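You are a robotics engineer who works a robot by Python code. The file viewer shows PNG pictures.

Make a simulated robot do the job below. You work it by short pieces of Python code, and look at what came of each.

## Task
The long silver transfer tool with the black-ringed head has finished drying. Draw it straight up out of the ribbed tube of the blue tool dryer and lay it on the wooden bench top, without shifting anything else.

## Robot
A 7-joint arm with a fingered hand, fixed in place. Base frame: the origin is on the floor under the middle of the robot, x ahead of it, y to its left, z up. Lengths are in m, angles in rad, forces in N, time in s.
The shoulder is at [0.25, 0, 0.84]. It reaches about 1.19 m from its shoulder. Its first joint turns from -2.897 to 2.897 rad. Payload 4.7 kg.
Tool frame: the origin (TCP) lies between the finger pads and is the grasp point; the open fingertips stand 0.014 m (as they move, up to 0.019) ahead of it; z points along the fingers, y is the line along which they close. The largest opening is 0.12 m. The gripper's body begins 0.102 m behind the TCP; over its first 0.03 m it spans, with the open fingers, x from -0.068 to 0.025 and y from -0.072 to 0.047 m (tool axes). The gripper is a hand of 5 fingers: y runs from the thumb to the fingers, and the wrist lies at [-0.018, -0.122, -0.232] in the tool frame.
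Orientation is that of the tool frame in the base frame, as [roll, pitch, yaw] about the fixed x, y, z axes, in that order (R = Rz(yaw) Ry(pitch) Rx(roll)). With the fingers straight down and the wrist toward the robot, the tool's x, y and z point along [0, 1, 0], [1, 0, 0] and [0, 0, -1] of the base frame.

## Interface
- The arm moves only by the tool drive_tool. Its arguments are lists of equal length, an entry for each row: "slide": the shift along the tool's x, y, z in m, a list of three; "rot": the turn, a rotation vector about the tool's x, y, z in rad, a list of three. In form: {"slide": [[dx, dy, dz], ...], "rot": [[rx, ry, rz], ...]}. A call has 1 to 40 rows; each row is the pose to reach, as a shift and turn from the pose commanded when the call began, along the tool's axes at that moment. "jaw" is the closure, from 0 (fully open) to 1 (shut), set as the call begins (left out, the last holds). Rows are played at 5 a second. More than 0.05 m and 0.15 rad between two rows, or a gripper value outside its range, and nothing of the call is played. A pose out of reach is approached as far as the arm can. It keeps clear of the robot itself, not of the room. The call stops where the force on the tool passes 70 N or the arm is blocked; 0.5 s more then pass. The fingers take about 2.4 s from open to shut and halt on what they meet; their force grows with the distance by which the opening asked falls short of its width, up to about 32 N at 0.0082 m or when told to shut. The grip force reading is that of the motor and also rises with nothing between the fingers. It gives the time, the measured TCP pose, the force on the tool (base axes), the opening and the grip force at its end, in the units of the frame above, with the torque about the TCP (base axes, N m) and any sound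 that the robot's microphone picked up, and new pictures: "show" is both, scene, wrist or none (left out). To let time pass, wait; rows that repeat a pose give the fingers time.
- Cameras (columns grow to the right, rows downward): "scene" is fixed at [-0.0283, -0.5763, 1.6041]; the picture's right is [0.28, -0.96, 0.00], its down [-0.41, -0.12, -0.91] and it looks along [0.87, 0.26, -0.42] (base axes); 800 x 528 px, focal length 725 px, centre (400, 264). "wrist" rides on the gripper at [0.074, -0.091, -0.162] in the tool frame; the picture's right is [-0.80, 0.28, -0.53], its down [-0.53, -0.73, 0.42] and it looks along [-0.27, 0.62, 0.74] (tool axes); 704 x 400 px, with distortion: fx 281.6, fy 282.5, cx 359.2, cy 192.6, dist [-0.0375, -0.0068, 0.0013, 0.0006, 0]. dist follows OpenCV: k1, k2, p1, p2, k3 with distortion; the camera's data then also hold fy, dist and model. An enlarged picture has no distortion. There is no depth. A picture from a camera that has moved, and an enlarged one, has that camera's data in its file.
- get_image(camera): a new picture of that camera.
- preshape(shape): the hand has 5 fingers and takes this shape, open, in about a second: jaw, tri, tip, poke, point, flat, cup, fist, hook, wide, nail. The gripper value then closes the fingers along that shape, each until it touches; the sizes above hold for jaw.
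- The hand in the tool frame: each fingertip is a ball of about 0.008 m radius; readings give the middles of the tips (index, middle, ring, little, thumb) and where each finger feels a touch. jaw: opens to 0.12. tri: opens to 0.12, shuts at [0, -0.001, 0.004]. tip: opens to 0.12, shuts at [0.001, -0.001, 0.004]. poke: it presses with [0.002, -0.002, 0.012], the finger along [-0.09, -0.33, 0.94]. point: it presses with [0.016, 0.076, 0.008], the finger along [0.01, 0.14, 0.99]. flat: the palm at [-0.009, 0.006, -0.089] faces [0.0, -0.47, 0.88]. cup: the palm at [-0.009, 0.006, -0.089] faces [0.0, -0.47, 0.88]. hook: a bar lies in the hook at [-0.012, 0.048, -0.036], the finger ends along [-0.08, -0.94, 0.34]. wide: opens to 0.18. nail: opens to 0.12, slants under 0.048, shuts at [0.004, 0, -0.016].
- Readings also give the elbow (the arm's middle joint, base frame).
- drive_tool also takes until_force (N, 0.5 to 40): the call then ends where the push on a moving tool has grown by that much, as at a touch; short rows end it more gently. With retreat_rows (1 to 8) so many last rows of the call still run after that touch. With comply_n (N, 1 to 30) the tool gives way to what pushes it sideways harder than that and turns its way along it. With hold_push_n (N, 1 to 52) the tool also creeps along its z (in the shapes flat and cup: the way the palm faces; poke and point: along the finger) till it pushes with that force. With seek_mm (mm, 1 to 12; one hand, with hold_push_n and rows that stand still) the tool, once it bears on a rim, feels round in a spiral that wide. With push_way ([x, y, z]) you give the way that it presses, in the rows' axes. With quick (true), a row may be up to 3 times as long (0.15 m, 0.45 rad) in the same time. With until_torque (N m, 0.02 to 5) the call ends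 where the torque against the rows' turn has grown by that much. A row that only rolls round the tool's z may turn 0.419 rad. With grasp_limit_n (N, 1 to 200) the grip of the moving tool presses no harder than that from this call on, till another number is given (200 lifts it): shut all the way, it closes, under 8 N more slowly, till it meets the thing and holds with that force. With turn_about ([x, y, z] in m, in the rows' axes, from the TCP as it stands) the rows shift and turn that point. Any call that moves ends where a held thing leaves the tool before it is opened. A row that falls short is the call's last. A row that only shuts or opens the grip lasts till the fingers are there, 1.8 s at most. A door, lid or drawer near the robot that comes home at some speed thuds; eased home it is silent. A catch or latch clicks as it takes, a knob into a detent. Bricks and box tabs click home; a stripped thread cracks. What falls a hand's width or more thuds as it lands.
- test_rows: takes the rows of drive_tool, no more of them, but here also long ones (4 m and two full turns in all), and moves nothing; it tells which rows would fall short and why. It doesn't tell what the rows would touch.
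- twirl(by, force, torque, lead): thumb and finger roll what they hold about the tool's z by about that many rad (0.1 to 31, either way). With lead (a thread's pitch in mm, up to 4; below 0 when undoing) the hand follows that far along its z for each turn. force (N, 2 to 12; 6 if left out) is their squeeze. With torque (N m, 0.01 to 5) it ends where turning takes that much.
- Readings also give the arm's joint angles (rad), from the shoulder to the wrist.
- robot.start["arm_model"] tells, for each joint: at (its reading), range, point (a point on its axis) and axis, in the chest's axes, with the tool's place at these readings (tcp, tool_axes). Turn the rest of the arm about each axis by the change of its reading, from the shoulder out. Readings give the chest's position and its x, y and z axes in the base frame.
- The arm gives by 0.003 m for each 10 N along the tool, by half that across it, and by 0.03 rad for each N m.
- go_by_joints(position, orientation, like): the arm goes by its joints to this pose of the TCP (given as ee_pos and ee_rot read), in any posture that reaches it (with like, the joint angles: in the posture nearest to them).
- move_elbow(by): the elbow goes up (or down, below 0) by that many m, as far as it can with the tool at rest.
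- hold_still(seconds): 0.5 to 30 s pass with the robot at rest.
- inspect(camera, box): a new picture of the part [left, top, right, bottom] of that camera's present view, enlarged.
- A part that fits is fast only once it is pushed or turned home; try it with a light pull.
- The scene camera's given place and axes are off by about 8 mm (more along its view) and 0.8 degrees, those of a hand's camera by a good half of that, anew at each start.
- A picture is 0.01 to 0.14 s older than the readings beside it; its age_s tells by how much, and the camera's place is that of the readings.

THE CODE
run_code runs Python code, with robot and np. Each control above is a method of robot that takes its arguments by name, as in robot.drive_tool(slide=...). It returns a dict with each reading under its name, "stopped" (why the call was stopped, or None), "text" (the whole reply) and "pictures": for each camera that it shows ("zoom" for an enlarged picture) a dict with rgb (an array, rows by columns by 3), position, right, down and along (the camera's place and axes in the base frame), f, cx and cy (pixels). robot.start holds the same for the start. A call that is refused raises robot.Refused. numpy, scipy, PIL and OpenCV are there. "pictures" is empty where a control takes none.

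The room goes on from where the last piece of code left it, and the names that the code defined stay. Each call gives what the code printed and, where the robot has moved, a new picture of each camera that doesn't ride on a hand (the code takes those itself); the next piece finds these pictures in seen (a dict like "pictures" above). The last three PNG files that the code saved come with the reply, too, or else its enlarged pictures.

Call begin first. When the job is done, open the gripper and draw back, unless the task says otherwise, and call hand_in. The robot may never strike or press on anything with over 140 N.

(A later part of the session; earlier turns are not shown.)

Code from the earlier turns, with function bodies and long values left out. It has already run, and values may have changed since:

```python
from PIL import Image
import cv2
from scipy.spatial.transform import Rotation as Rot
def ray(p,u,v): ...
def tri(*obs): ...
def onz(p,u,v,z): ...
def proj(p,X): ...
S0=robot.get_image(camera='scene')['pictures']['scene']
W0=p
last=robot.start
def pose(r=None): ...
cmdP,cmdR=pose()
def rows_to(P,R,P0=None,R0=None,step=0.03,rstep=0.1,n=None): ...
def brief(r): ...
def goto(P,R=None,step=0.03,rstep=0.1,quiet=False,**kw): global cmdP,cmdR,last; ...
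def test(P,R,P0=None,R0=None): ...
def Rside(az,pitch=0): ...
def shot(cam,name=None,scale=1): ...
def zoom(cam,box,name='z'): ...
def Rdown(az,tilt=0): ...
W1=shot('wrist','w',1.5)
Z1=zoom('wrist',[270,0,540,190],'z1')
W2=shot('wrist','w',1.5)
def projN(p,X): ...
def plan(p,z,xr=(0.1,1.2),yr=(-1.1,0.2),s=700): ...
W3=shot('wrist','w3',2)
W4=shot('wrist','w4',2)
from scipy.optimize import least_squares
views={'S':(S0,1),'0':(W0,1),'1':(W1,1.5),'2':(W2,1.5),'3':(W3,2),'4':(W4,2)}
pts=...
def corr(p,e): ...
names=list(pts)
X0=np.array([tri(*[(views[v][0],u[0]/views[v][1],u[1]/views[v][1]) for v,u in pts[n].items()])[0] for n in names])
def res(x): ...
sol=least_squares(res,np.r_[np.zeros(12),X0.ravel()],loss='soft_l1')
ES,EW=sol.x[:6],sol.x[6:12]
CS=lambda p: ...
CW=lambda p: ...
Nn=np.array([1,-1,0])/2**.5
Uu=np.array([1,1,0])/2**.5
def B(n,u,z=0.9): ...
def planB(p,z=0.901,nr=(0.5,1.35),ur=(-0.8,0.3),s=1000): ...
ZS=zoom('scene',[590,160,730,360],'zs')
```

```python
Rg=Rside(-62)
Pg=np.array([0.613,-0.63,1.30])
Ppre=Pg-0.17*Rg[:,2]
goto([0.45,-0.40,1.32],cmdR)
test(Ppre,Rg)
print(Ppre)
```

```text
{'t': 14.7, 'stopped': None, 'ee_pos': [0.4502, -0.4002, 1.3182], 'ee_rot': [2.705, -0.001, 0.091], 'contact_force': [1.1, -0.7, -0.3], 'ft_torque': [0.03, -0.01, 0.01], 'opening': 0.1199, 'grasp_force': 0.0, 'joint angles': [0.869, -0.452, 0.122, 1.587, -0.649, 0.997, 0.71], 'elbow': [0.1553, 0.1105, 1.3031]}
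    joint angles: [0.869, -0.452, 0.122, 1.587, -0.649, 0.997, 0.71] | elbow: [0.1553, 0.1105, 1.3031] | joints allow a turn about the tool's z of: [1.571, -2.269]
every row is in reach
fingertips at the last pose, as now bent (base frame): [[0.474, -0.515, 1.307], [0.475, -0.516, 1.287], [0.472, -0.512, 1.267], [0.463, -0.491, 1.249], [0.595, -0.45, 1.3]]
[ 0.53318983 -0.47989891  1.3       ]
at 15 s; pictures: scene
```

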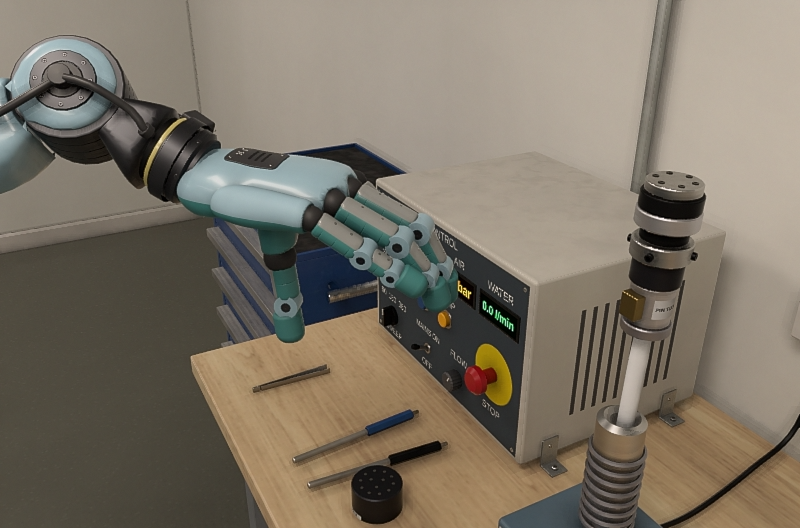

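```python
goto(Ppre,Rg)
W5=shot('wrist','w',2)
print(proj(CW(W5),Pg))
Z5=zoom('wrist',[100,80,400,300],'z5')
```

```text
{'t': 18.9, 'stopped': None, 'ee_pos': [0.5312, -0.4788, 1.3002], 'ee_rot': [-0.91, -1.568, 2.966], 'contact_force': [-0.6, -0.1, -0.5], 'ft_torque': [0.02, 0.01, 0.02], 'opening': 0.1199, 'grasp_force': 0.0, 'joint angles': [0.656, -0.956, 1.337, 1.077, -1.511, 1.08, 3.014], 'elbow': [0.1935, 0.0427, 1.1896]}
    joint angles: [0.656, -0.956, 1.337, 1.077, -1.511, 1.08, 3.014] | elbow: [0.1935, 0.0427, 1.1896] | joints allow a turn about the tool's z of: [0.698, -1.396]
[284.  290.1]
at 19 s; pictures: scene, w.png, z5.png
```

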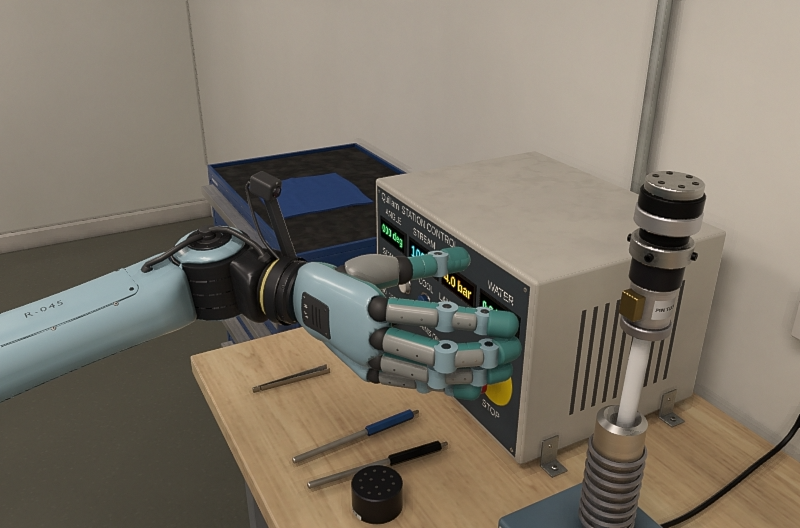

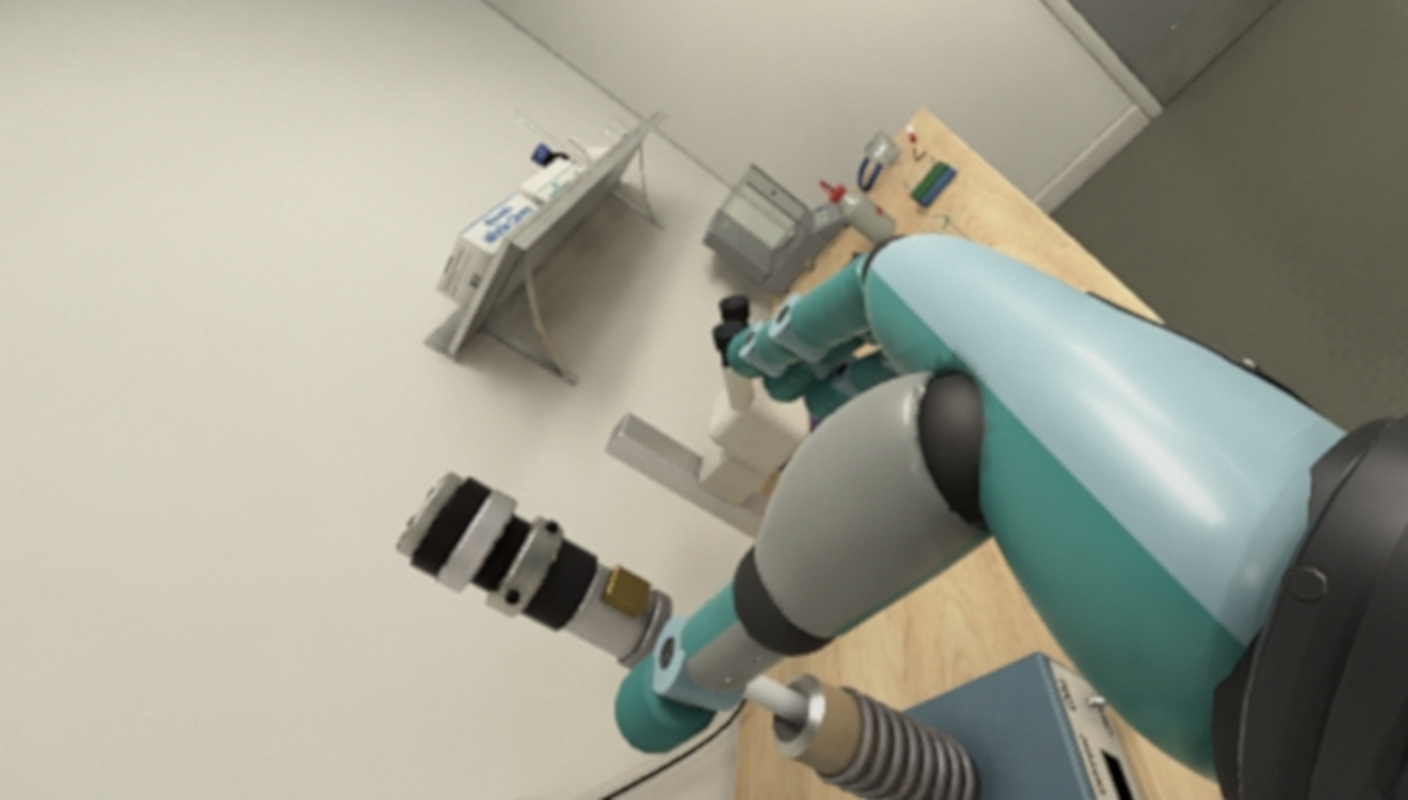

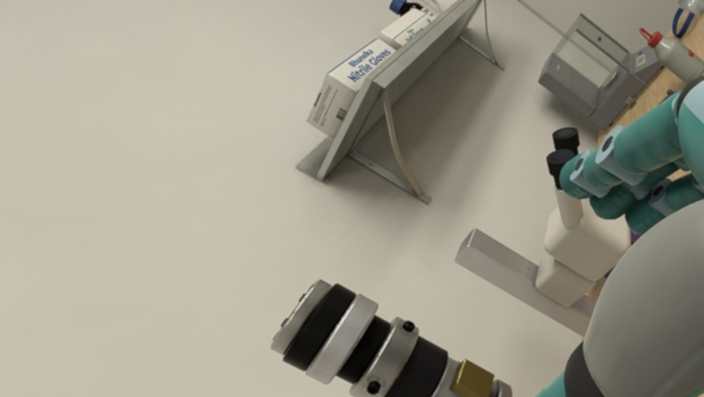

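```python
Z5=zoom('wrist',[180,220,440,400],'z5')
def testpath(L):
    s=[];r=[]
    for P,R in L:
        s.append(list(map(float,cmdR.T@(np.array(P)-cmdP))));r.append(list(map(float,Rot.from_matrix(cmdR.T@R).as_rotvec())))
    print(robot.test_rows(slide=s,rot=r)['text'].split('fingertips')[0])
for az in (-70,-62,-50,-30,0,15):
    R=Rside(az);print(az)
    testpath([(Pg-0.12*R[:,2],R),(Pg,R),(Pg+[0,0,0.1],R),(Pg+[0,0,0.2],R),(Pg+[0,0,0.3],R)])
```

```text
-70
every row is in reach

-62
every row is in reach

-50
every row is in reach

-30
every row is in reach

0
would fall short: row 3, 4, 5 (row 3: joint 7 at its end (1 is at the shoulder); short by 0.052 m and 0.0 rad; another posture of the arm reaches the last pose)

15
would fall short: row 3, 4, 5 (row 3: joint 7 at its end (1 is at the shoulder); short by 0.079 m and 0.0 rad; no clear posture reaches the last pose from here; it does with the tool turned by [0.14, -0.506, 0.0] rad about the base axes)
at 19 s; pictures: scene, z5.png
```

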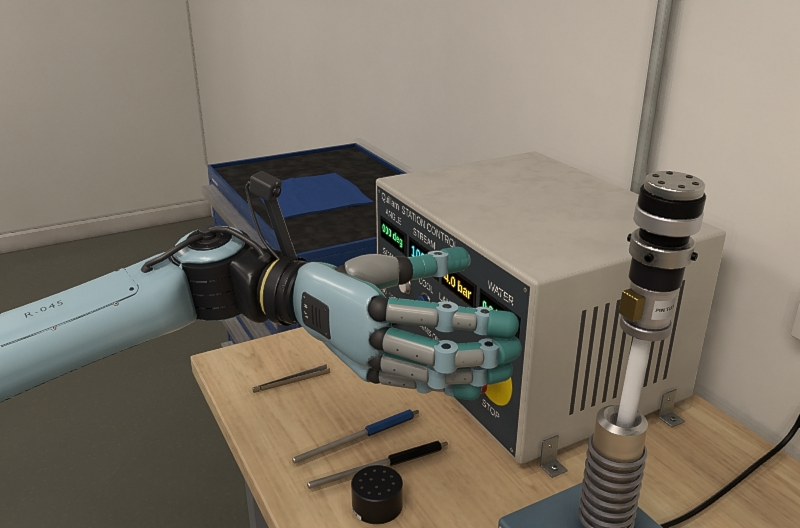

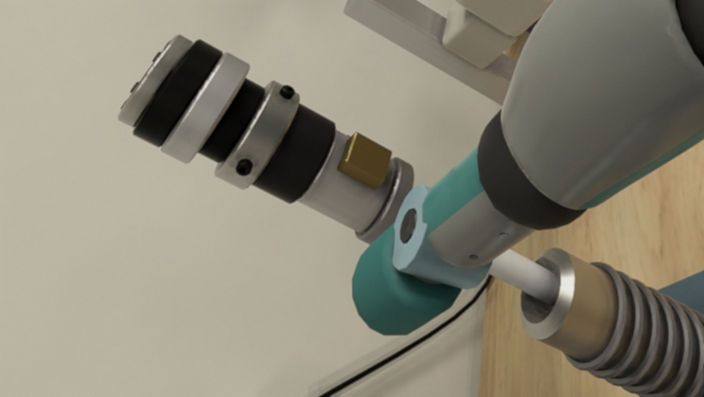

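```python
print(Z5['along'],W5['along'],Z5['f'])
zs,z5,z1,w3,w1,w4,s0=CS(ZS),CW(Z5),CW(Z1),CW(W3),CW(W1),CW(W4),CS(S0)
sa=tri((zs,400,259),(z5,288,92),(z1,417,142),(w3,148,63.5));sb=tri((zs,346,205),(z5,243,167),(z1,367,103),(w3,84,41.5))
print(sa,sb)
print('top',tri((zs,471,53),(z5,151,76)))
print('tubetop',tri((s0,621,419),(z5,546,293),(z1,223,289),(w3,130.5,168.5),(w4,223.5,112)))
# silhouette fit: (camera, pixel, radius id)
sil=[(zs,378,80,0),(zs,551,105,0),(zs,361,158,0),(zs,541,175,0),(zs,349,300,1),(zs,493,305,1),(zs,355,490,2),(zs,405,490,2),
(z5,207,42,0),(z5,147,140,0),(z5,240,59,0),(z5,176,157,0),(z5,320,113,1),(z5,275,196,1),(z5,520,255,2),(z5,506,281,2),
(z1,398,27,0),(z1,462,97,0),(z1,338,112,1),(z1,390,160,1),(z1,262,235,2),(z1,277,252,2),
(w3,95,65,1),(w3,158.5,68,1),(w3,123,140,2),(w3,141.5,140,2),(w4,242,72,2),(w4,256,77,2),
(s0,626,380,2),(s0,643,380,2)]
def rs(x):
    c=np.array([x[0],x[1],1.3]);a=np.array([x[2],x[3],1]);a/=np.linalg.norm(a);r=[]
    for p,u,v,i in sil:
        o,d=ray(p,u,v);n=np.cross(a,d);n/=np.linalg.norm(n);r.append(abs((c-o)@n)-x[4+i])
    return np.array(r)*1000
so=least_squares(rs,[0.613,-0.63,0,0,0.028,0.023,0.008],loss='soft_l1');print(so.x.round(4),so.fun.round(1))
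C0=np.array([so.x[0],so.x[1],1.3]);AX=np.array([so.x[2],so.x[3],1]);AX/=np.linalg.norm(AX)
def onaxis(p,u,v):
    o,d=ray(p,u,v);t=np.linalg.lstsq(np.c_[AX,-d],o-C0,rcond=None)[0];X=C0+AX*t[0];return round(X[2],4),round(np.linalg.norm(o+d*t[1]-X),4)
for n,q in dict(top=(180,35),blk=(198,40),ring=(226,53),ringlo=(249,66),collar=(274,81),collarlo=(298,92),blk2=(303,105),blk2lo=(335,121),flange=(396,157),flangelo=(412,166)).items():print(n,onaxis(z5,*q))
for s in (sa,sb):
    d=s[0]-C0;d-=AX*(d@AX);print(np.degrees(np.arctan2(d[1],d[0])),np.linalg.norm(d))
d=np.array([0.5918,-0.6102,1.2729])-C0;d-=AX*(d@AX);print(np.degrees(np.arctan2(d[1],d[0])),np.linalg.norm(d))
```

```text
[-0.2074 -0.9418 -0.2648] [-0.2074 -0.9418 -0.2648] 591.6
(array([ 0.5853, -0.6209,  1.3252]), [np.float64(0.0011), np.float64(0.0039), np.float64(0.0027), np.float64(0.0018)]) (array([ 0.624 , -0.6031,  1.3272]), [np.float64(0.0004), np.float64(0.0037), np.float64(0.0022), np.float64(0.002)])
top (array([ 0.6159, -0.635 ,  1.3894]), [np.float64(0.0011), np.float64(0.0011)])
tubetop (array([ 0.6196, -0.6225,  1.1231]), [np.float64(0.001), np.float64(0.0046), np.float64(0.0021), np.float64(0.0038), np.float64(0.001)])
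[ 0.6141 -0.6324  0.0021 -0.0282  0.0282  0.0237  0.0086] [-0.4 -0.6  0.4  1.3  0.   0.1  0.3 -0.3 -1.7  0.6 -1.5  1.9 -2.7  3.2
 -7.2  6.4 -5.5  5.2 -3.6  3.5 -0.6  1.6 -1.3  0.8  0.2  0.4 -0.1  0.2
 -1.1 -0.3]
top (np.float64(1.3878), np.float64(0.0233))
blk (np.float64(1.3786), np.float64(0.0252))
ring (np.float64(1.3625), np.float64(0.026))
ringlo (np.float64(1.3483), np.float64(0.0256))
collar (np.float64(1.3323), np.float64(0.0247))
collarlo (np.float64(1.3176), np.float64(0.0255))
blk2 (np.float64(1.3114), np.float64(0.0206))
blk2lo (np.float64(1.2908), np.float64(0.0209))
flange (np.float64(1.2483), np.float64(0.0188))
flangelo (np.float64(1.2369), np.float64(0.0184))
157.11011619675327 0.03130116975587323
71.81181904478933 0.031607949362760276
136.08952721655896 0.030852113821435594
at 19 s; pictures: none, as the robot has not moved
```

```python
def Raxis(az,ax):
    a=np.radians(az);z=np.array([np.cos(a),np.sin(a),0]);x=ax/np.linalg.norm(ax);z-=x*(z@x);z/=np.linalg.norm(z)
    return np.c_[x,np.cross(z,x),z]
Rg=Raxis(-67,AX);Pg=C0+AX*(1.288-1.3)
goto(Pg-0.10*Rg[:,2],Rg,step=0.02)
goto(Pg,Rg,step=0.012,until_force=4)
W6=shot('wrist','w',2)
ZS6=zoom('scene',[540,160,760,400],'zs')
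print(last['fingertips'])
```

```text
{'t': 20.2, 'stopped': None, 'ee_pos': [0.5744, -0.5381, 1.2915], 'ee_rot': [-2.749, -1.54, -1.565], 'contact_force': [0.3, 0.3, -0.1], 'ft_torque': [0.01, -0.04, -0.01], 'opening': 0.1199, 'grasp_force': 0.0, 'joint angles': [0.674, -0.716, 1.339, 0.848, -1.494, 1.152, 3.012], 'elbow': [0.2611, -0.0122, 1.198]}
    joint angles: [0.674, -0.716, 1.339, 0.848, -1.494, 1.152, 3.012] | elbow: [0.2611, -0.0122, 1.198] | joints allow a turn about the tool's z of: [0.524, -1.571]
{'t': 24.7, 'stopped': None, 'ee_pos': [0.6109, -0.6321, 1.2886], 'ee_rot': [-2.749, -1.54, -1.565], 'contact_force': [-0.7, 0.1, -0.7], 'ft_torque': [0.02, -0.01, -0.02], 'opening': 0.1199, 'grasp_force': 0.1, 'joint angles': [0.766, -0.429, 1.262, 0.642, -1.484, 1.059, 3.009], 'elbow': [0.3253, -0.0719, 1.1916]}
    joint angles: [0.766, -0.429, 1.262, 0.642, -1.484, 1.059, 3.009] | elbow: [0.3253, -0.0719, 1.1916] | joints allow a turn about the tool's z of: [0.698, -1.396]
[[0.0073, 0.0681, 0.0033], [-0.0134, 0.068, 0.0051], [-0.0336, 0.0693, -0.0003], [-0.0504, 0.0671, -0.0218], [-0.0002, -0.0684, 0.0033]]
at 25 s; pictures: scene, w.png, zs.png
```

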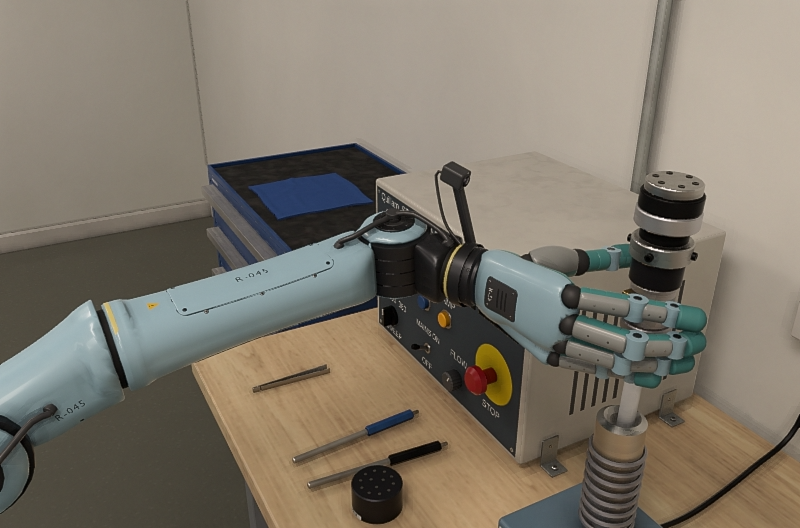

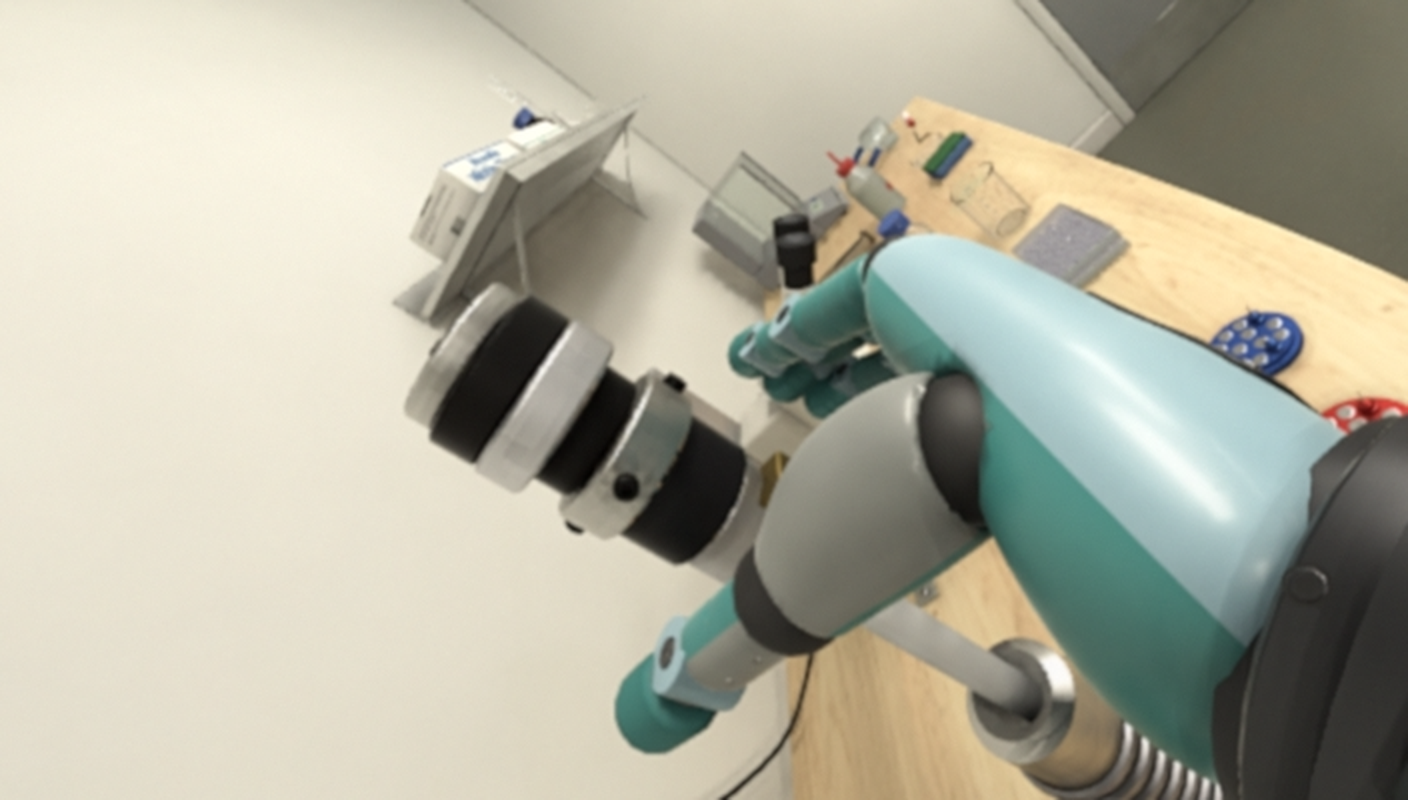

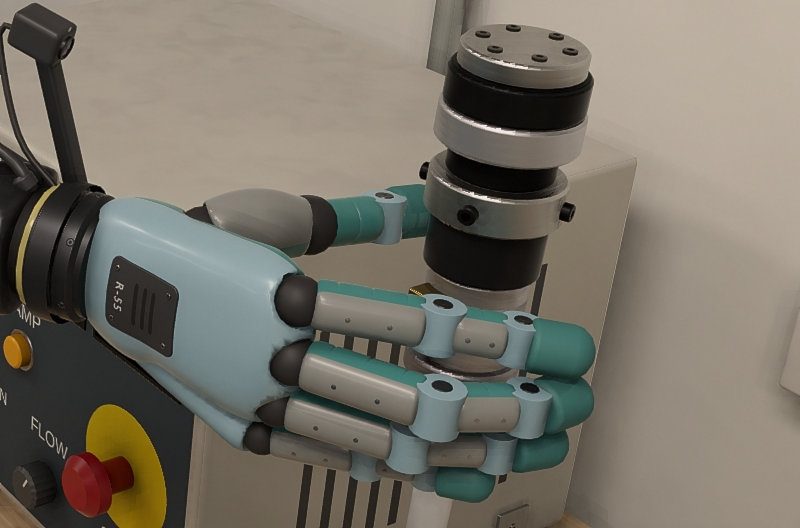

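```python
P_,R_=pose();w6=CW(W6);zs6=CS(ZS6)
T=np.array(last['fingertips'])
for t in T: print(proj(w6,P_+R_@t)*2,proj(W6,P_+R_@t)*2,proj(zs6,P_+R_@t))
print('axis in tool',R_.T@(C0+AX*(1.288-1.3)-P_))
print(tri((w6,625/2,486/2),(zs6,424,170)),tri((w6,675/2,382/2),(zs6,467,215)))
sil=[(zs,378,80,0),(zs,551,105,0),(zs,361,158,0),(zs,541,175,0),(zs,349,300,1),(zs,493,305,1),(zs,355,490,2),(zs,405,490,2),
(w6,550/2,305/2,0),(w6,452/2,455/2,0),(w6,595/2,331/2,0),(w6,495/2,480/2,0),(w6,720/2,434/2,1),(w6,650/2,550/2,1),(w6,950/2,628/2,2),(w6,930/2,665/2,2)]
so=least_squares(rs,[0.613,-0.63,0,0,0.028,0.023,0.008],loss='soft_l1');print(so.x.round(4),so.fun.round(1))
print(R_.T@(np.array([so.x[0],so.x[1],1.288])-P_))
```

```text
[748.8 346.6] [749.6 356. ] [564.3 340.2]
[783.  373.6] [784.6 384. ] [557.4 385.6]
[825.2 390. ] [828. 401.] [535.4 431. ]
[886.4 392.6] [891.4 405.2] [473.4 464.8]
[657.8 680.6] [652. 712.] [425.  205.6]
axis in tool [-0.00059631 -0.00292584  0.00118248]
(array([ 0.6309, -0.6044,  1.3264]), [np.float64(0.0011), np.float64(0.0011)]) (array([ 0.5919, -0.6221,  1.3247]), [np.float64(0.0008), np.float64(0.0008)])
[ 0.6205 -0.633  -0.0247 -0.0288  0.0285  0.0237  0.0087] [-0.3 -0.9  0.5  1.1  0.2  0.4  0.1 -0.  -0.6 -0.1  0.5 -0.  -0.3 -0.3
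 -0.1 -0. ]
[-0.00057055 -0.00854053  0.00458114]
at 25 s; pictures: none, as the robot has not moved
```

```python
views.update({'5':(W5,2),'6':(W6,2),'zs':(ZS,1),'z5':(Z5,1),'z1':(Z1,1)})
pts['sa']={'zs':(400,259),'z5':(288,92),'z1':(417,142),'3':(296,127),'6':(675,382)}
pts['sb']={'zs':(346,205),'z5':(243,167),'z1':(367,103),'3':(168,83),'6':(625,486)}
pts['tubetop'].update({'z5':(546,293),'6':(1018,697)})
pts['mictop'].update({'5':(619,434)})
pts['switch'].update({'5':(1104,704)}); del pts['switch']['5']
pts['micb'].update({'6':(924,593)})
names=list(pts)
X0=np.array([tri(*[(views[v][0],u[0]/views[v][1],u[1]/views[v][1]) for v,u in pts[n].items()])[0] for n in names])
wv=['0','1','2','3','4','5','6']
def res(x):
    es,ew=x[:6],x[6:12];ev=x[12:12+42].reshape(7,6);X=x[54:].reshape(-1,3);r=[]
    cs={v:(corr(p,es) if v in('S','zs') else corr(p,ew+ev[wv.index(v[-1])])) for v,(p,s) in views.items()}
    for i,n in enumerate(names):
        for v,u in pts[n].items():
            a,b=projN(cs[v],X[i]);s=views[v][1];w=0.5 if v[0]=='z' else 1;r+= [(a-u[0]/s)*w,(b-u[1]/s)*w]
    c=corr(W6,ew)
    for t,u in ((T[0],(748,355)),(T[4],(655,712))):
        a,b=projN(c,P_+R_@t);r+=[(a-u[0]/2)/1,(b-u[1]/2)/1]
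    c=corr(ZS6,es)
    for t,u in ((T[0],(567,349)),):
        a,b=projN(c,P_+R_@t);r+=[(a-u[0])/5,(b-u[1])/5]
    r+=list(es[:3]/0.008)+list(es[3:]/0.01)+list(ew[:3]/0.003)+list(ew[3:]/0.006)+list((ev[:,:3]/0.0012).ravel())+list((ev[:,3:]/0.003).ravel())
    fl=[X[names.index(n),2] for n in('dryL','dryR','micb','boxb1','boxb2')]
    r+=list((fl-np.mean(fl))/0.002)
    return np.array(r,float)
sol=least_squares(res,np.r_[np.zeros(54),X0.ravel()],loss='soft_l1')
ES,EW=sol.x[:6],sol.x[6:12];print(ES.round(4),EW.round(4),np.sqrt(np.mean(sol.fun**2)));print(sol.x[12:54].reshape(7,6).round(4))
PT=dict(zip(names,sol.x[54:].reshape(-1,3)))
for n,X in PT.items():print(n,X.round(4),round(X@Nn,3),round(X@Uu,3))
zs=CS(ZS);w6=CW(W6)
sil=[(zs if s[0]['f']>700 else w6,)+s[1:] for s in sil]
so=least_squares(rs,[0.613,-0.63,0,0,0.028,0.023,0.008],loss='soft_l1');print(so.x.round(4),so.fun.round(1))
print(R_.T@(np.array([so.x[0],so.x[1],1.288])-P_))
```

```text
[ 0.0061  0.0042 -0.0006 -0.0131 -0.0091 -0.0036] [ 0.0009 -0.0002 -0.0032  0.0041 -0.0047  0.0045] 0.6017752253657509
[[ 0.0001  0.      0.0002 -0.0001  0.0004  0.0009]
 [ 0.0011  0.0002 -0.0008 -0.0001  0.0028 -0.0001]
 [-0.0009  0.0001 -0.0004 -0.0007 -0.0044 -0.0002]
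 [-0.0012  0.0001 -0.0019  0.0001 -0.0021  0.0011]
 [ 0.0002  0.0004  0.0004  0.0006 -0.0002 -0.0012]
 [-0.0005  0.0003 -0.0002 -0.0008 -0.0013 -0.0002]
 [ 0.0011 -0.0006  0.0002  0.0018  0.0016 -0.0004]]
dryL [ 0.6578 -0.5437  0.9097] 0.85 0.081
dryR [ 0.5361 -0.6659  0.91  ] 0.85 -0.092
micb [ 0.5451 -0.9195  0.9094] 1.036 -0.265
boxb1 [ 0.7792 -0.5589  0.9108] 0.946 0.156
boxb2 [ 0.9398 -0.7198  0.9095] 1.174 0.156
switch [ 0.5043 -0.5672  0.9322] 0.758 -0.044
yellow [ 0.5564 -0.4228  0.9403] 0.692 0.094
red [ 0.3675 -0.5969  0.909 ] 0.682 -0.162
blue [ 0.2752 -0.6743  0.9058] 0.671 -0.282
micknob [ 0.2802 -0.915   0.9225] 0.845 -0.449
blackpuck [ 0.6476 -0.3463  0.941 ] 0.703 0.213
bluetip [ 0.6879 -0.2117  0.9093] 0.636 0.337
blacktip [ 0.648  -0.2518  0.9099] 0.636 0.28
blueend [ 0.8419 -0.3469  0.9116] 0.841 0.35
boxscrew [ 0.7695 -0.5009  1.1839] 0.898 0.19
boxscrewlo [ 0.7695 -0.5004  0.9338] 0.898 0.19
corner [0.8982 0.0942 0.8901] 0.568 0.702
tw1 [ 0.8356 -0.0694  0.8996] 0.64 0.542
tw2 [ 0.9287 -0.1628  0.9004] 0.772 0.542
tubetop [ 0.6186 -0.6248  1.1266] 0.879 -0.004
brass [ 0.5934 -0.6133  1.2739] 0.853 -0.014
mictop [ 0.502  -1.0419  1.2547] 1.092 -0.382
eyep [ 0.3581 -0.8547  1.24  ] 0.858 -0.351
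sa [ 0.5849 -0.6237  1.3269] 0.855 -0.027
sb [ 0.6233 -0.6062  1.3286] 0.869 0.012
[ 0.6144 -0.6348 -0.0215 -0.0317  0.0281  0.0233  0.0085] [-0.4 -1.1  0.3  0.8  0.1  0.2  0.1 -0.  -0.5  0.   0.6  0.1 -0.2 -0.2
 -0.   0. ]
[-0.00051579 -0.00221591  0.00388639]
at 25 s; pictures: none, as the robot has not moved
```

```python
goto(cmdP+cmdR@np.array([0,-0.001,0.004]))
r=robot.hold_still(seconds=2);print(r['text']);F0=np.array(r['contact_force']);T0=np.array(r['ft_torque'])
def still(n=2,**kw):
    global last
    last=robot.drive_tool(slide=[[0,0,0]]*n,rot=[[0,0,0]]*n,**kw);brief(last);return last
still(8,jaw=0.45)
still(15,jaw=1.0,grasp_limit_n=6)
print(last['text'])
W7=shot('wrist','w',2)
ZS7=zoom('scene',[540,160,760,460],'zs')
```

```text
{'t': 25.4, 'stopped': None, 'ee_pos': [0.6148, -0.6341, 1.2874], 'ee_rot': [-2.749, -1.54, -1.565], 'contact_force': [-0.7, -0.3, -0.2], 'ft_torque': [-0.02, -0.01, -0.04], 'opening': 0.1199, 'grasp_force': 0.1, 'joint angles': [0.766, -0.415, 1.257, 0.635, -1.484, 1.059, 3.009], 'elbow': [0.3282, -0.079, 1.1941]}
    joint angles: [0.766, -0.415, 1.257, 0.635, -1.484, 1.059, 3.009] | elbow: [0.3282, -0.079, 1.1941] | joints allow a turn about the tool's z of: [0.698, -1.396]
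t: 27.4
ee_pos: [0.6149, -0.6342, 1.287]
ee_rot: [-2.749, -1.54, -1.565]
contact_force: [0.0, 0.2, -0.1]
mean force: [-0.04, 0.06, 0.01]
ft_torque: [-0.02, 0.04, -0.01]
opening: 0.1199
grasp_force: 0.2
shape: jaw
fingertips: [[0.0073, 0.0681, 0.0033], [-0.0134, 0.068, 0.0051], [-0.0336, 0.0693, -0.0003], [-0.0504, 0.0671, -0.0218], [-0.0002, -0.0684, 0.0033]]
joint angles: [0.766, -0.415, 1.257, 0.635, -1.484, 1.059, 3.009]
elbow: [0.3282, -0.079, 1.1941]
chest position: [0.2505, 0.0003, 0.8403]
chest axes: [[1.0, 0.0, -0.0001], [0.0, 1.0, 0.0001], [0.0001, -0.0001, 1.0]]
{'t': 30.4, 'stopped': None, 'ee_pos': [0.6149, -0.6342, 1.287], 'ee_rot': [-2.749, -1.54, -1.565], 'contact_force': [-0.6, 0.0, -0.3], 'ft_torque': [0.04, 0.0, -0.02], 'opening': 0.066, 'grasp_force': 0.1, 'joint angles': [0.766, -0.415, 1.257, 0.635, -1.484, 1.059, 3.009], 'elbow': [0.3282, -0.079, 1.1941]}
    mean force: [0.11, 0.03, -0.01] | joint angles: [0.766, -0.415, 1.257, 0.635, -1.484, 1.059, 3.009] | elbow: [0.3282, -0.079, 1.1941] | joints allow a turn about the tool's z of: [0.698, -1.396]
{'t': 34.6, 'stopped': None, 'ee_pos': [0.6148, -0.6342, 1.2869], 'ee_rot': [-2.914, -1.541, -1.4], 'contact_force': [-1.0, 0.4, 0.0], 'ft_torque': [0.0, 0.21, -0.04], 'opening': 0.033, 'grasp_force': 5.4, 'joint angles': [0.766, -0.417, 1.257, 0.637, -1.485, 1.059, 3.005], 'elbow': [0.3282, -0.079, 1.1941]}
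    mean force: [-0.22, 0.05, -0.12] | touch: [[0.0071, 0.0154, 0.0027], [-0.0134, 0.013, 0.0023], [-0.0354, 0.017, 0.0004], [-0.0484, 0.0142, -0.0122], [0.0015, -0.0266, 0.0023]] | joint angles: [0.766, -0.417, 1.257, 0.637, -1.485, 1.059, 3.005] | elbow: [0.3282, -0.079, 1.1941] | joints allow a turn about the tool's z of: [0.698, -1.396]
t: 34.6
ee_pos: [0.6148, -0.6342, 1.2869]
ee_rot: [-2.914, -1.541, -1.4]
contact_force: [-1.0, 0.4, 0.0]
mean force: [-0.22, 0.05, -0.12]
ft_torque: [0.0, 0.21, -0.04]
opening: 0.033
grasp_force: 5.4
shape: jaw
fingertips: [[0.0075, 0.0235, 0.004], [-0.0132, 0.0202, 0.0053], [-0.0332, 0.0221, -0.0001], [-0.0511, 0.0195, -0.0145], [-0.0005, -0.0335, 0.0043]]
touch: [[0.0071, 0.0154, 0.0027], [-0.0134, 0.013, 0.0023], [-0.0354, 0.017, 0.0004], [-0.0484, 0.0142, -0.0122], [0.0015, -0.0266, 0.0023]]
joint angles: [0.766, -0.417, 1.257, 0.637, -1.485, 1.059, 3.005]
elbow: [0.3282, -0.079, 1.1941]
joints allow a turn about the tool's z of: [0.698, -1.396]
chest position: [0.2505, 0.0002, 0.8403]
chest axes: [[1.0, 0.0, -0.0001], [0.0, 1.0, 0.0001], [0.0001, -0.0001, 1.0]]
at 35 s; pictures: scene, w.png, zs.png
```

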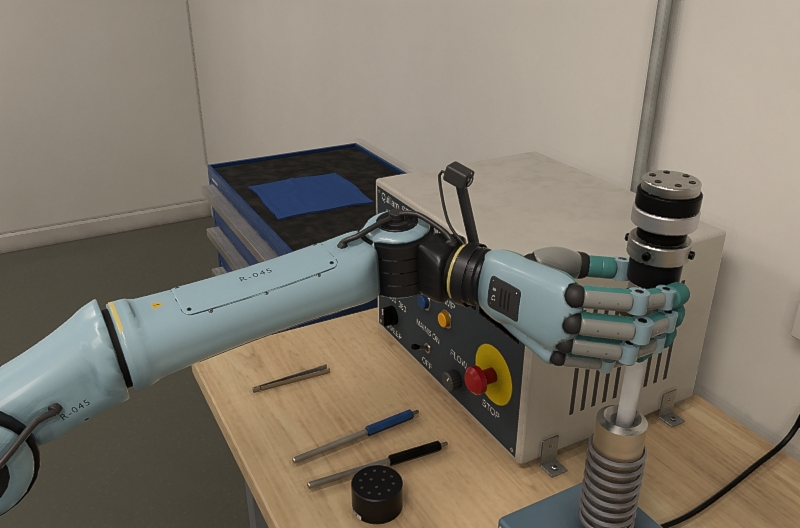

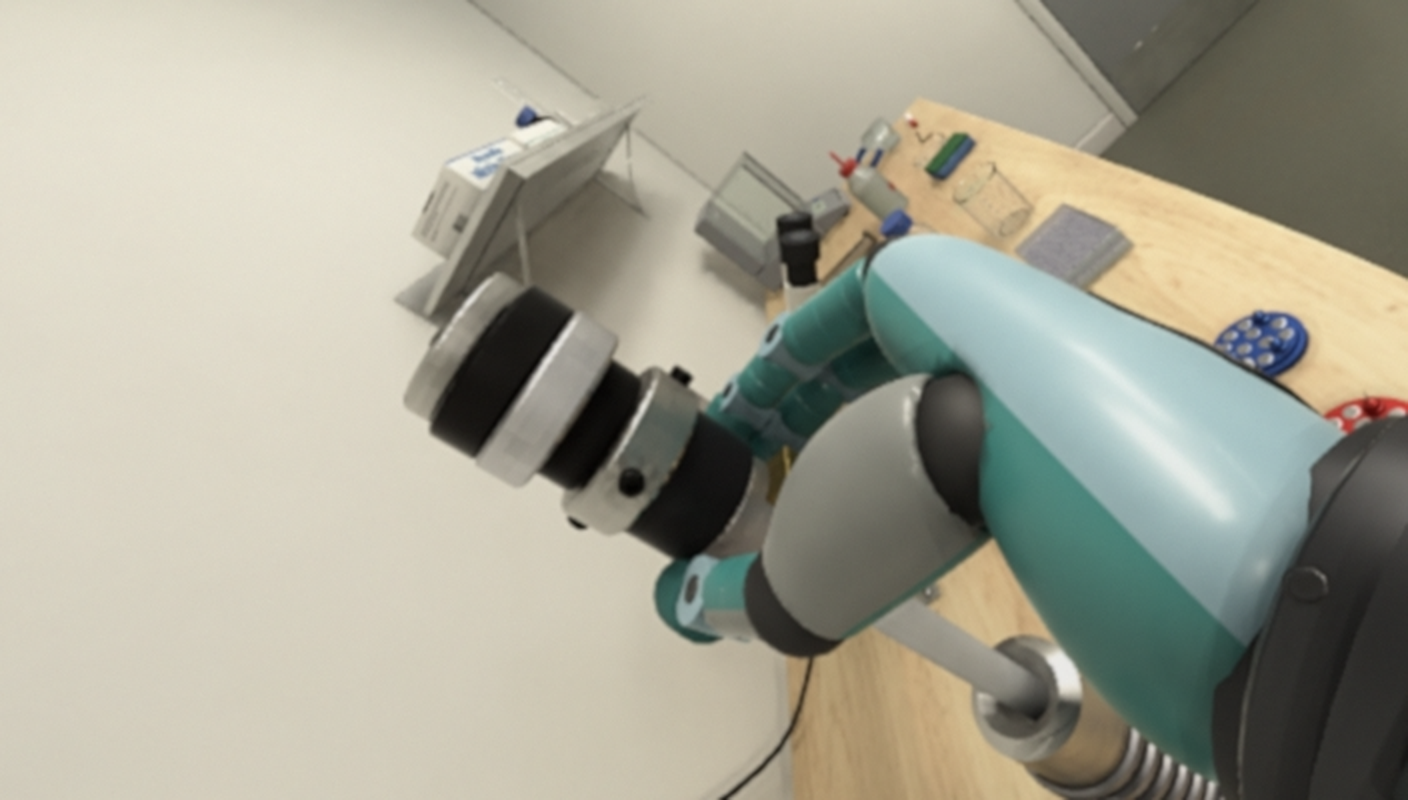

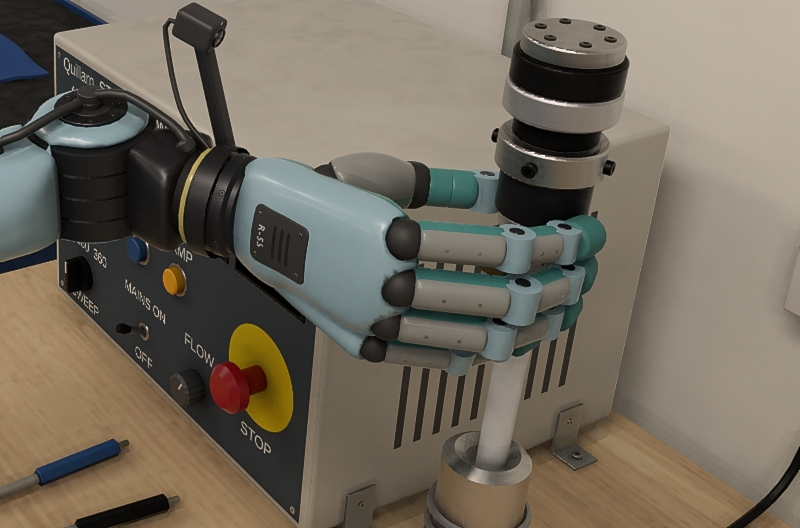

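```python
still(8,jaw=1.0,grasp_limit_n=200)
print(last['fingertips'])
goto(cmdP+[0,0,0.012],step=0.003,until_force=20)
still(5)
print(last['fingertips'])
ZS7=zoom('scene',[540,160,760,460],'zs')
Z7=zoom('wrist',[430,280,590,400],'z7')
```

```text
{'t': 36.4, 'stopped': None, 'ee_pos': [0.6147, -0.6343, 1.287], 'ee_rot': [-3.077, -1.545, -1.238], 'contact_force': [-0.8, 0.3, 0.0], 'ft_torque': [-0.11, 0.31, -0.01], 'opening': 0.027, 'grasp_force': 32.1, 'joint angles': [0.766, -0.417, 1.258, 0.637, -1.491, 1.058, 3.005], 'elbow': [0.3282, -0.079, 1.1941]}
    mean force: [-0.96, -0.31, -0.11] | touch: [[0.0072, 0.0169, 0.002], [-0.0127, 0.013, 0.0026], [-0.0357, 0.0175, -0.0013], [-0.0478, 0.0159, -0.0131], [-0.0003, -0.0259, 0.0013]] | joint angles: [0.766, -0.417, 1.258, 0.637, -1.491, 1.058, 3.005] | elbow: [0.3282, -0.079, 1.1941] | joints allow a turn about the tool's z of: [0.698, -1.396]
[[0.007, 0.0223, 0.0035], [-0.0132, 0.0202, 0.0053], [-0.0318, 0.0215, 0.0], [-0.0519, 0.0191, -0.0141], [-0.0006, -0.0313, 0.0036]]
{'t': 37.9, 'stopped': None, 'ee_pos': [0.6157, -0.6355, 1.2996], 'ee_rot': [-2.854, -1.542, -1.461], 'contact_force': [-0.6, -0.7, -5.6], 'ft_torque': [-0.08, 0.14, 0.01], 'opening': 0.0273, 'grasp_force': 31.9, 'joint angles': [0.764, -0.401, 1.232, 0.625, -1.475, 1.061, 2.981], 'elbow': [0.3326, -0.0786, 1.1966]}
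    touch: [[0.0062, 0.0163, 0.0012], [-0.0124, 0.0131, 0.0028], [-0.0362, 0.0172, -0.0006], [-0.0482, 0.015, -0.0139], [-0.0008, -0.0253, 0.0006]] | joint angles: [0.764, -0.401, 1.232, 0.625, -1.475, 1.061, 2.981] | elbow: [0.3326, -0.0786, 1.1966] | joints allow a turn about the tool's z of: [0.698, -1.396]
{'t': 39.0, 'stopped': None, 'ee_pos': [0.6157, -0.6355, 1.2997], 'ee_rot': [-2.854, -1.542, -1.461], 'contact_force': [-1.0, 0.1, -4.7], 'ft_torque': [-0.04, 0.14, 0.01], 'opening': 0.0273, 'grasp_force': 31.9, 'joint angles': [0.764, -0.401, 1.232, 0.623, -1.475, 1.061, 2.983], 'elbow': [0.3326, -0.0786, 1.1966]}
    mean force: [-0.2, 0.02, -5.88] | touch: [[0.0071, 0.0166, 0.0023], [-0.0132, 0.013, 0.0023], [-0.037, 0.0167, -0.0012], [-0.0477, 0.0146, -0.0134], [-0.0019, -0.0263, -0.0005]] | joint angles: [0.764, -0.401, 1.232, 0.623, -1.475, 1.061, 2.983] | elbow: [0.3326, -0.0786, 1.1966] | joints allow a turn about the tool's z of: [0.698, -1.396]
[[0.0071, 0.021, 0.0046], [-0.0125, 0.0184, 0.0044], [-0.0318, 0.0215, 0.0], [-0.0507, 0.0194, -0.0152], [-0.0013, -0.0308, 0.0032]]
at 39 s; pictures: scene, zs.png, z7.png
```

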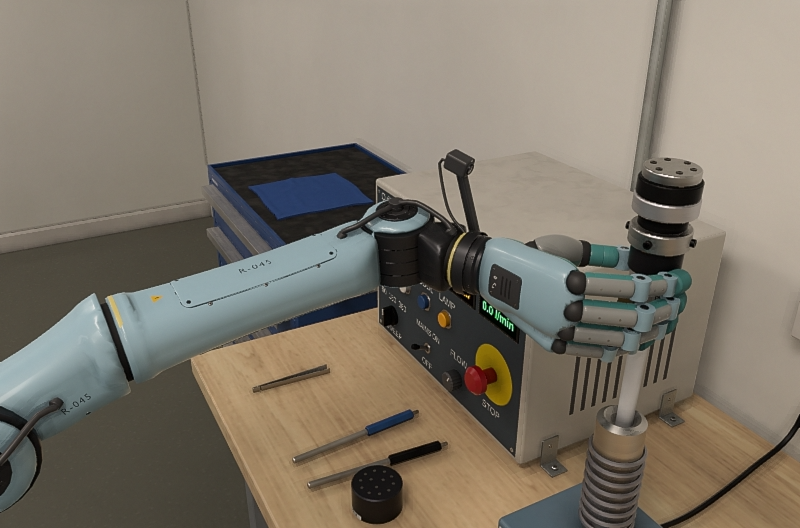

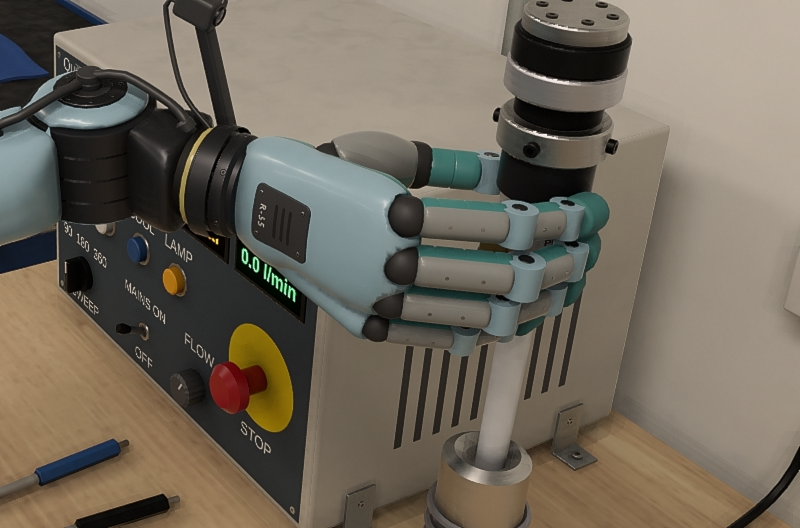

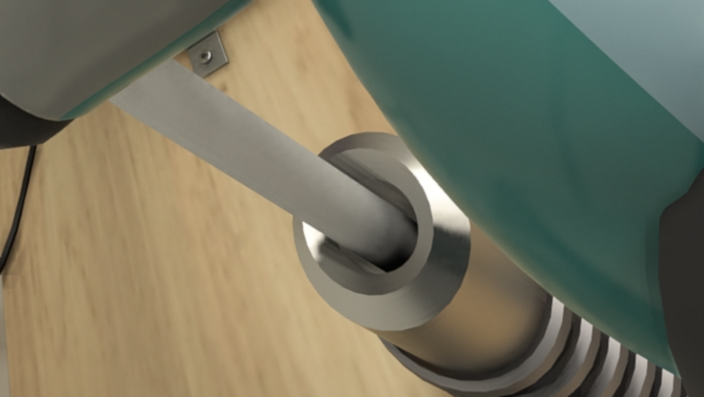

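```python
W8=shot('wrist','w',2)
Z8=zoom('wrist',[190,110,430,310],'z8')
ZS8=zoom('scene',[570,330,690,460],'zs')
```

```text
at 39 s; pictures: w.png, z8.png, zs.png
```

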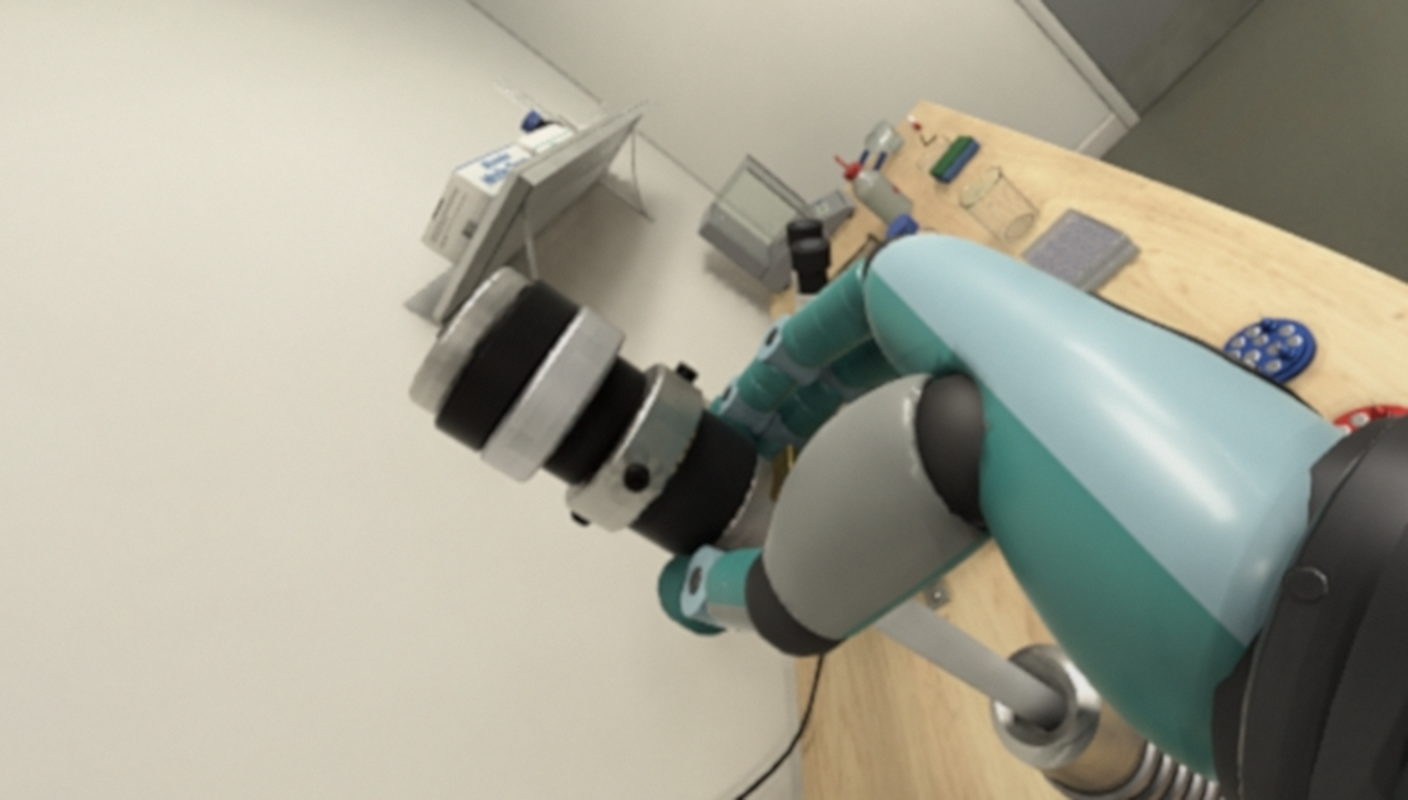

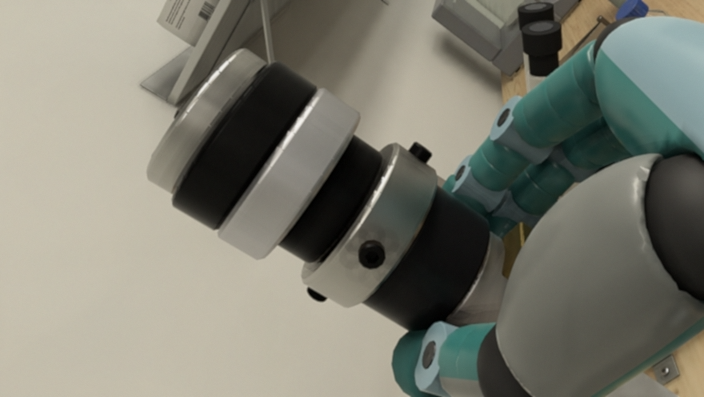

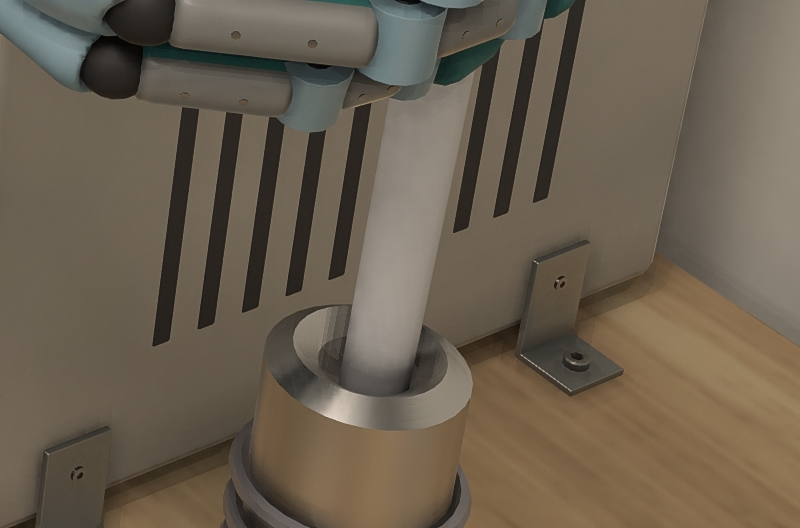

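```python
a,b,c,d=CS(ZS7),CS(ZS8),CW(Z8),CW(Z7)
sil=[(a,511,48,0),(a,632,55,0),(a,504,85,0),(a,626,92,0),(b,383,120,2),(b,466,120,2),(b,351,310,2),(b,426,310,2),
(c,295,73,0),(c,195,220,0),(c,342,101,0),(c,240,250,0),(c,465,205,1),(c,390,320,1),(d,240,105,2),(d,200,160,2),(d,320,156,2),(d,290,212,2)]
so=least_squares(rs,[0.613,-0.63,0,0,0.028,0.023,0.008],loss='soft_l1');print(so.x.round(4),so.fun.round(1))
print(tri((b,382,357),(d,366,212)))
P_,R_=pose()
ax=np.array([so.x[2],so.x[3],1]);ax/=np.linalg.norm(ax);print(R_.T@ax,R_.T@(np.array([so.x[0],so.x[1],1.3])-P_))
print(np.array([so.x[0],so.x[1],1.3])+ax*(1.126-1.3))
```

```text
[ 0.6141 -0.6322 -0.0303 -0.0203  0.0282  0.0235  0.0089] [ 0.  -0.3  0.3  0.7  0.7  0.2 -0.2 -0.  -0.9 -0.7  0.4  0.2 -0.   0.
 -0.4  0.3  0.  -0.6]
(array([ 0.6169, -0.6284,  1.1301]), [np.float64(0.0012), np.float64(0.0012)])
[ 0.999407    0.02759908 -0.02058961] [ 0.00019959  0.00016196 -0.00368783]
[ 0.61939002 -0.62863667  1.12611558]
at 39 s; pictures: none, as the robot has not moved
```

```python
piv=np.array([0.6194,-0.6286,1.126]);rv=np.cross(ax,[0,0,1.]);Q=Rot.from_rotvec(rv).as_matrix()
goto(piv+Q@(cmdP-piv)+[-0.0015,0,0],Q@cmdR,step=0.002)
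still(5)
Pv=cmdP.copy()
goto(Pv+[0,0,0.10],step=0.005,until_force=5)
still(5)
ZS8=zoom('scene',[570,230,730,460],'zs')
```

```text
{'t': 40.0, 'stopped': None, 'ee_pos': [0.6186, -0.6312, 1.2991], 'ee_rot': [2.384, -1.54, -0.413], 'contact_force': [-0.5, 0.9, -6.5], 'ft_torque': [-0.03, 0.03, -0.04], 'opening': 0.0273, 'grasp_force': 32.1, 'joint angles': [0.757, -0.405, 1.241, 0.625, -1.504, 1.066, 2.985], 'elbow': [0.3327, -0.0773, 1.1973]}
    touch: [[0.0064, 0.017, 0.002], [-0.0134, 0.012, 0.0013], [-0.0363, 0.0159, -0.001], [-0.0487, 0.0147, -0.0122], [-0.0003, -0.0254, -0.0002]] | joint angles: [0.757, -0.405, 1.241, 0.625, -1.504, 1.066, 2.985] | elbow: [0.3327, -0.0773, 1.1973] | joints allow a turn about the tool's z of: [0.698, -1.396]
{'t': 41.1, 'stopped': None, 'ee_pos': [0.6185, -0.6311, 1.2991], 'ee_rot': [2.381, -1.538, -0.412], 'contact_force': [-0.6, -0.3, -6.3], 'ft_torque': [-0.02, 0.12, -0.01], 'opening': 0.0271, 'grasp_force': 32.2, 'joint angles': [0.757, -0.405, 1.241, 0.627, -1.504, 1.066, 2.981], 'elbow': [0.3289, -0.078, 1.1959]}
    mean force: [-0.25, 0.08, -6.14] | touch: [[0.0081, 0.0176, 0.0017], [-0.0125, 0.0132, 0.0015], [-0.0363, 0.0158, -0.0006], [-0.0491, 0.0145, -0.0114], [0.0003, -0.0263, 0.0001]] | joint angles: [0.757, -0.405, 1.241, 0.627, -1.504, 1.066, 2.981] | elbow: [0.3289, -0.078, 1.1959] | joints allow a turn about the tool's z of: [0.698, -1.396]
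{'t': 45.8, 'stopped': None, 'ee_pos': [0.6188, -0.6329, 1.3982], 'ee_rot': [2.289, -1.537, -0.32], 'contact_force': [-0.6, 0.7, -6.6], 'ft_torque': [0.01, 0.27, 0.02], 'opening': 0.027, 'grasp_force': 32.4, 'joint angles': [0.757, -0.264, 1.031, 0.52, -1.414, 1.086, 2.786], 'elbow': [0.3499, -0.0911, 1.2202]}
    touch: [[0.0079, 0.0173, 0.0023], [-0.0116, 0.013, 0.0022], [-0.035, 0.0161, -0.0008], [-0.0487, 0.0139, -0.0131], [-0.0005, -0.0266, -0.0006]] | joint angles: [0.757, -0.264, 1.031, 0.52, -1.414, 1.086, 2.786] | elbow: [0.3499, -0.0911, 1.2202] | joints allow a turn about the tool's z of: [0.873, -1.571]
{'t': 46.9, 'stopped': None, 'ee_pos': [0.6187, -0.6329, 1.3983], 'ee_rot': [2.289, -1.537, -0.32], 'contact_force': [-0.5, -0.4, -7.0], 'ft_torque': [0.02, 0.26, 0.02], 'opening': 0.027, 'grasp_force': 32.0, 'joint angles': [0.757, -0.265, 1.031, 0.52, -1.414, 1.086, 2.787], 'elbow': [0.3494, -0.0937, 1.2226]}
    mean force: [-0.75, 0.37, -6.46] | touch: [[0.0078, 0.0156, 0.0018], [-0.0119, 0.0132, 0.003], [-0.0356, 0.0157, -0.0012], [-0.0492, 0.0149, -0.0133], [-0.0002, -0.0265, -0.0007]] | joint angles: [0.757, -0.265, 1.031, 0.52, -1.414, 1.086, 2.787] | elbow: [0.3494, -0.0937, 1.2226] | joints allow a turn about the tool's z of: [0.873, -1.571]
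at 47 s; pictures: scene, zs.png
```

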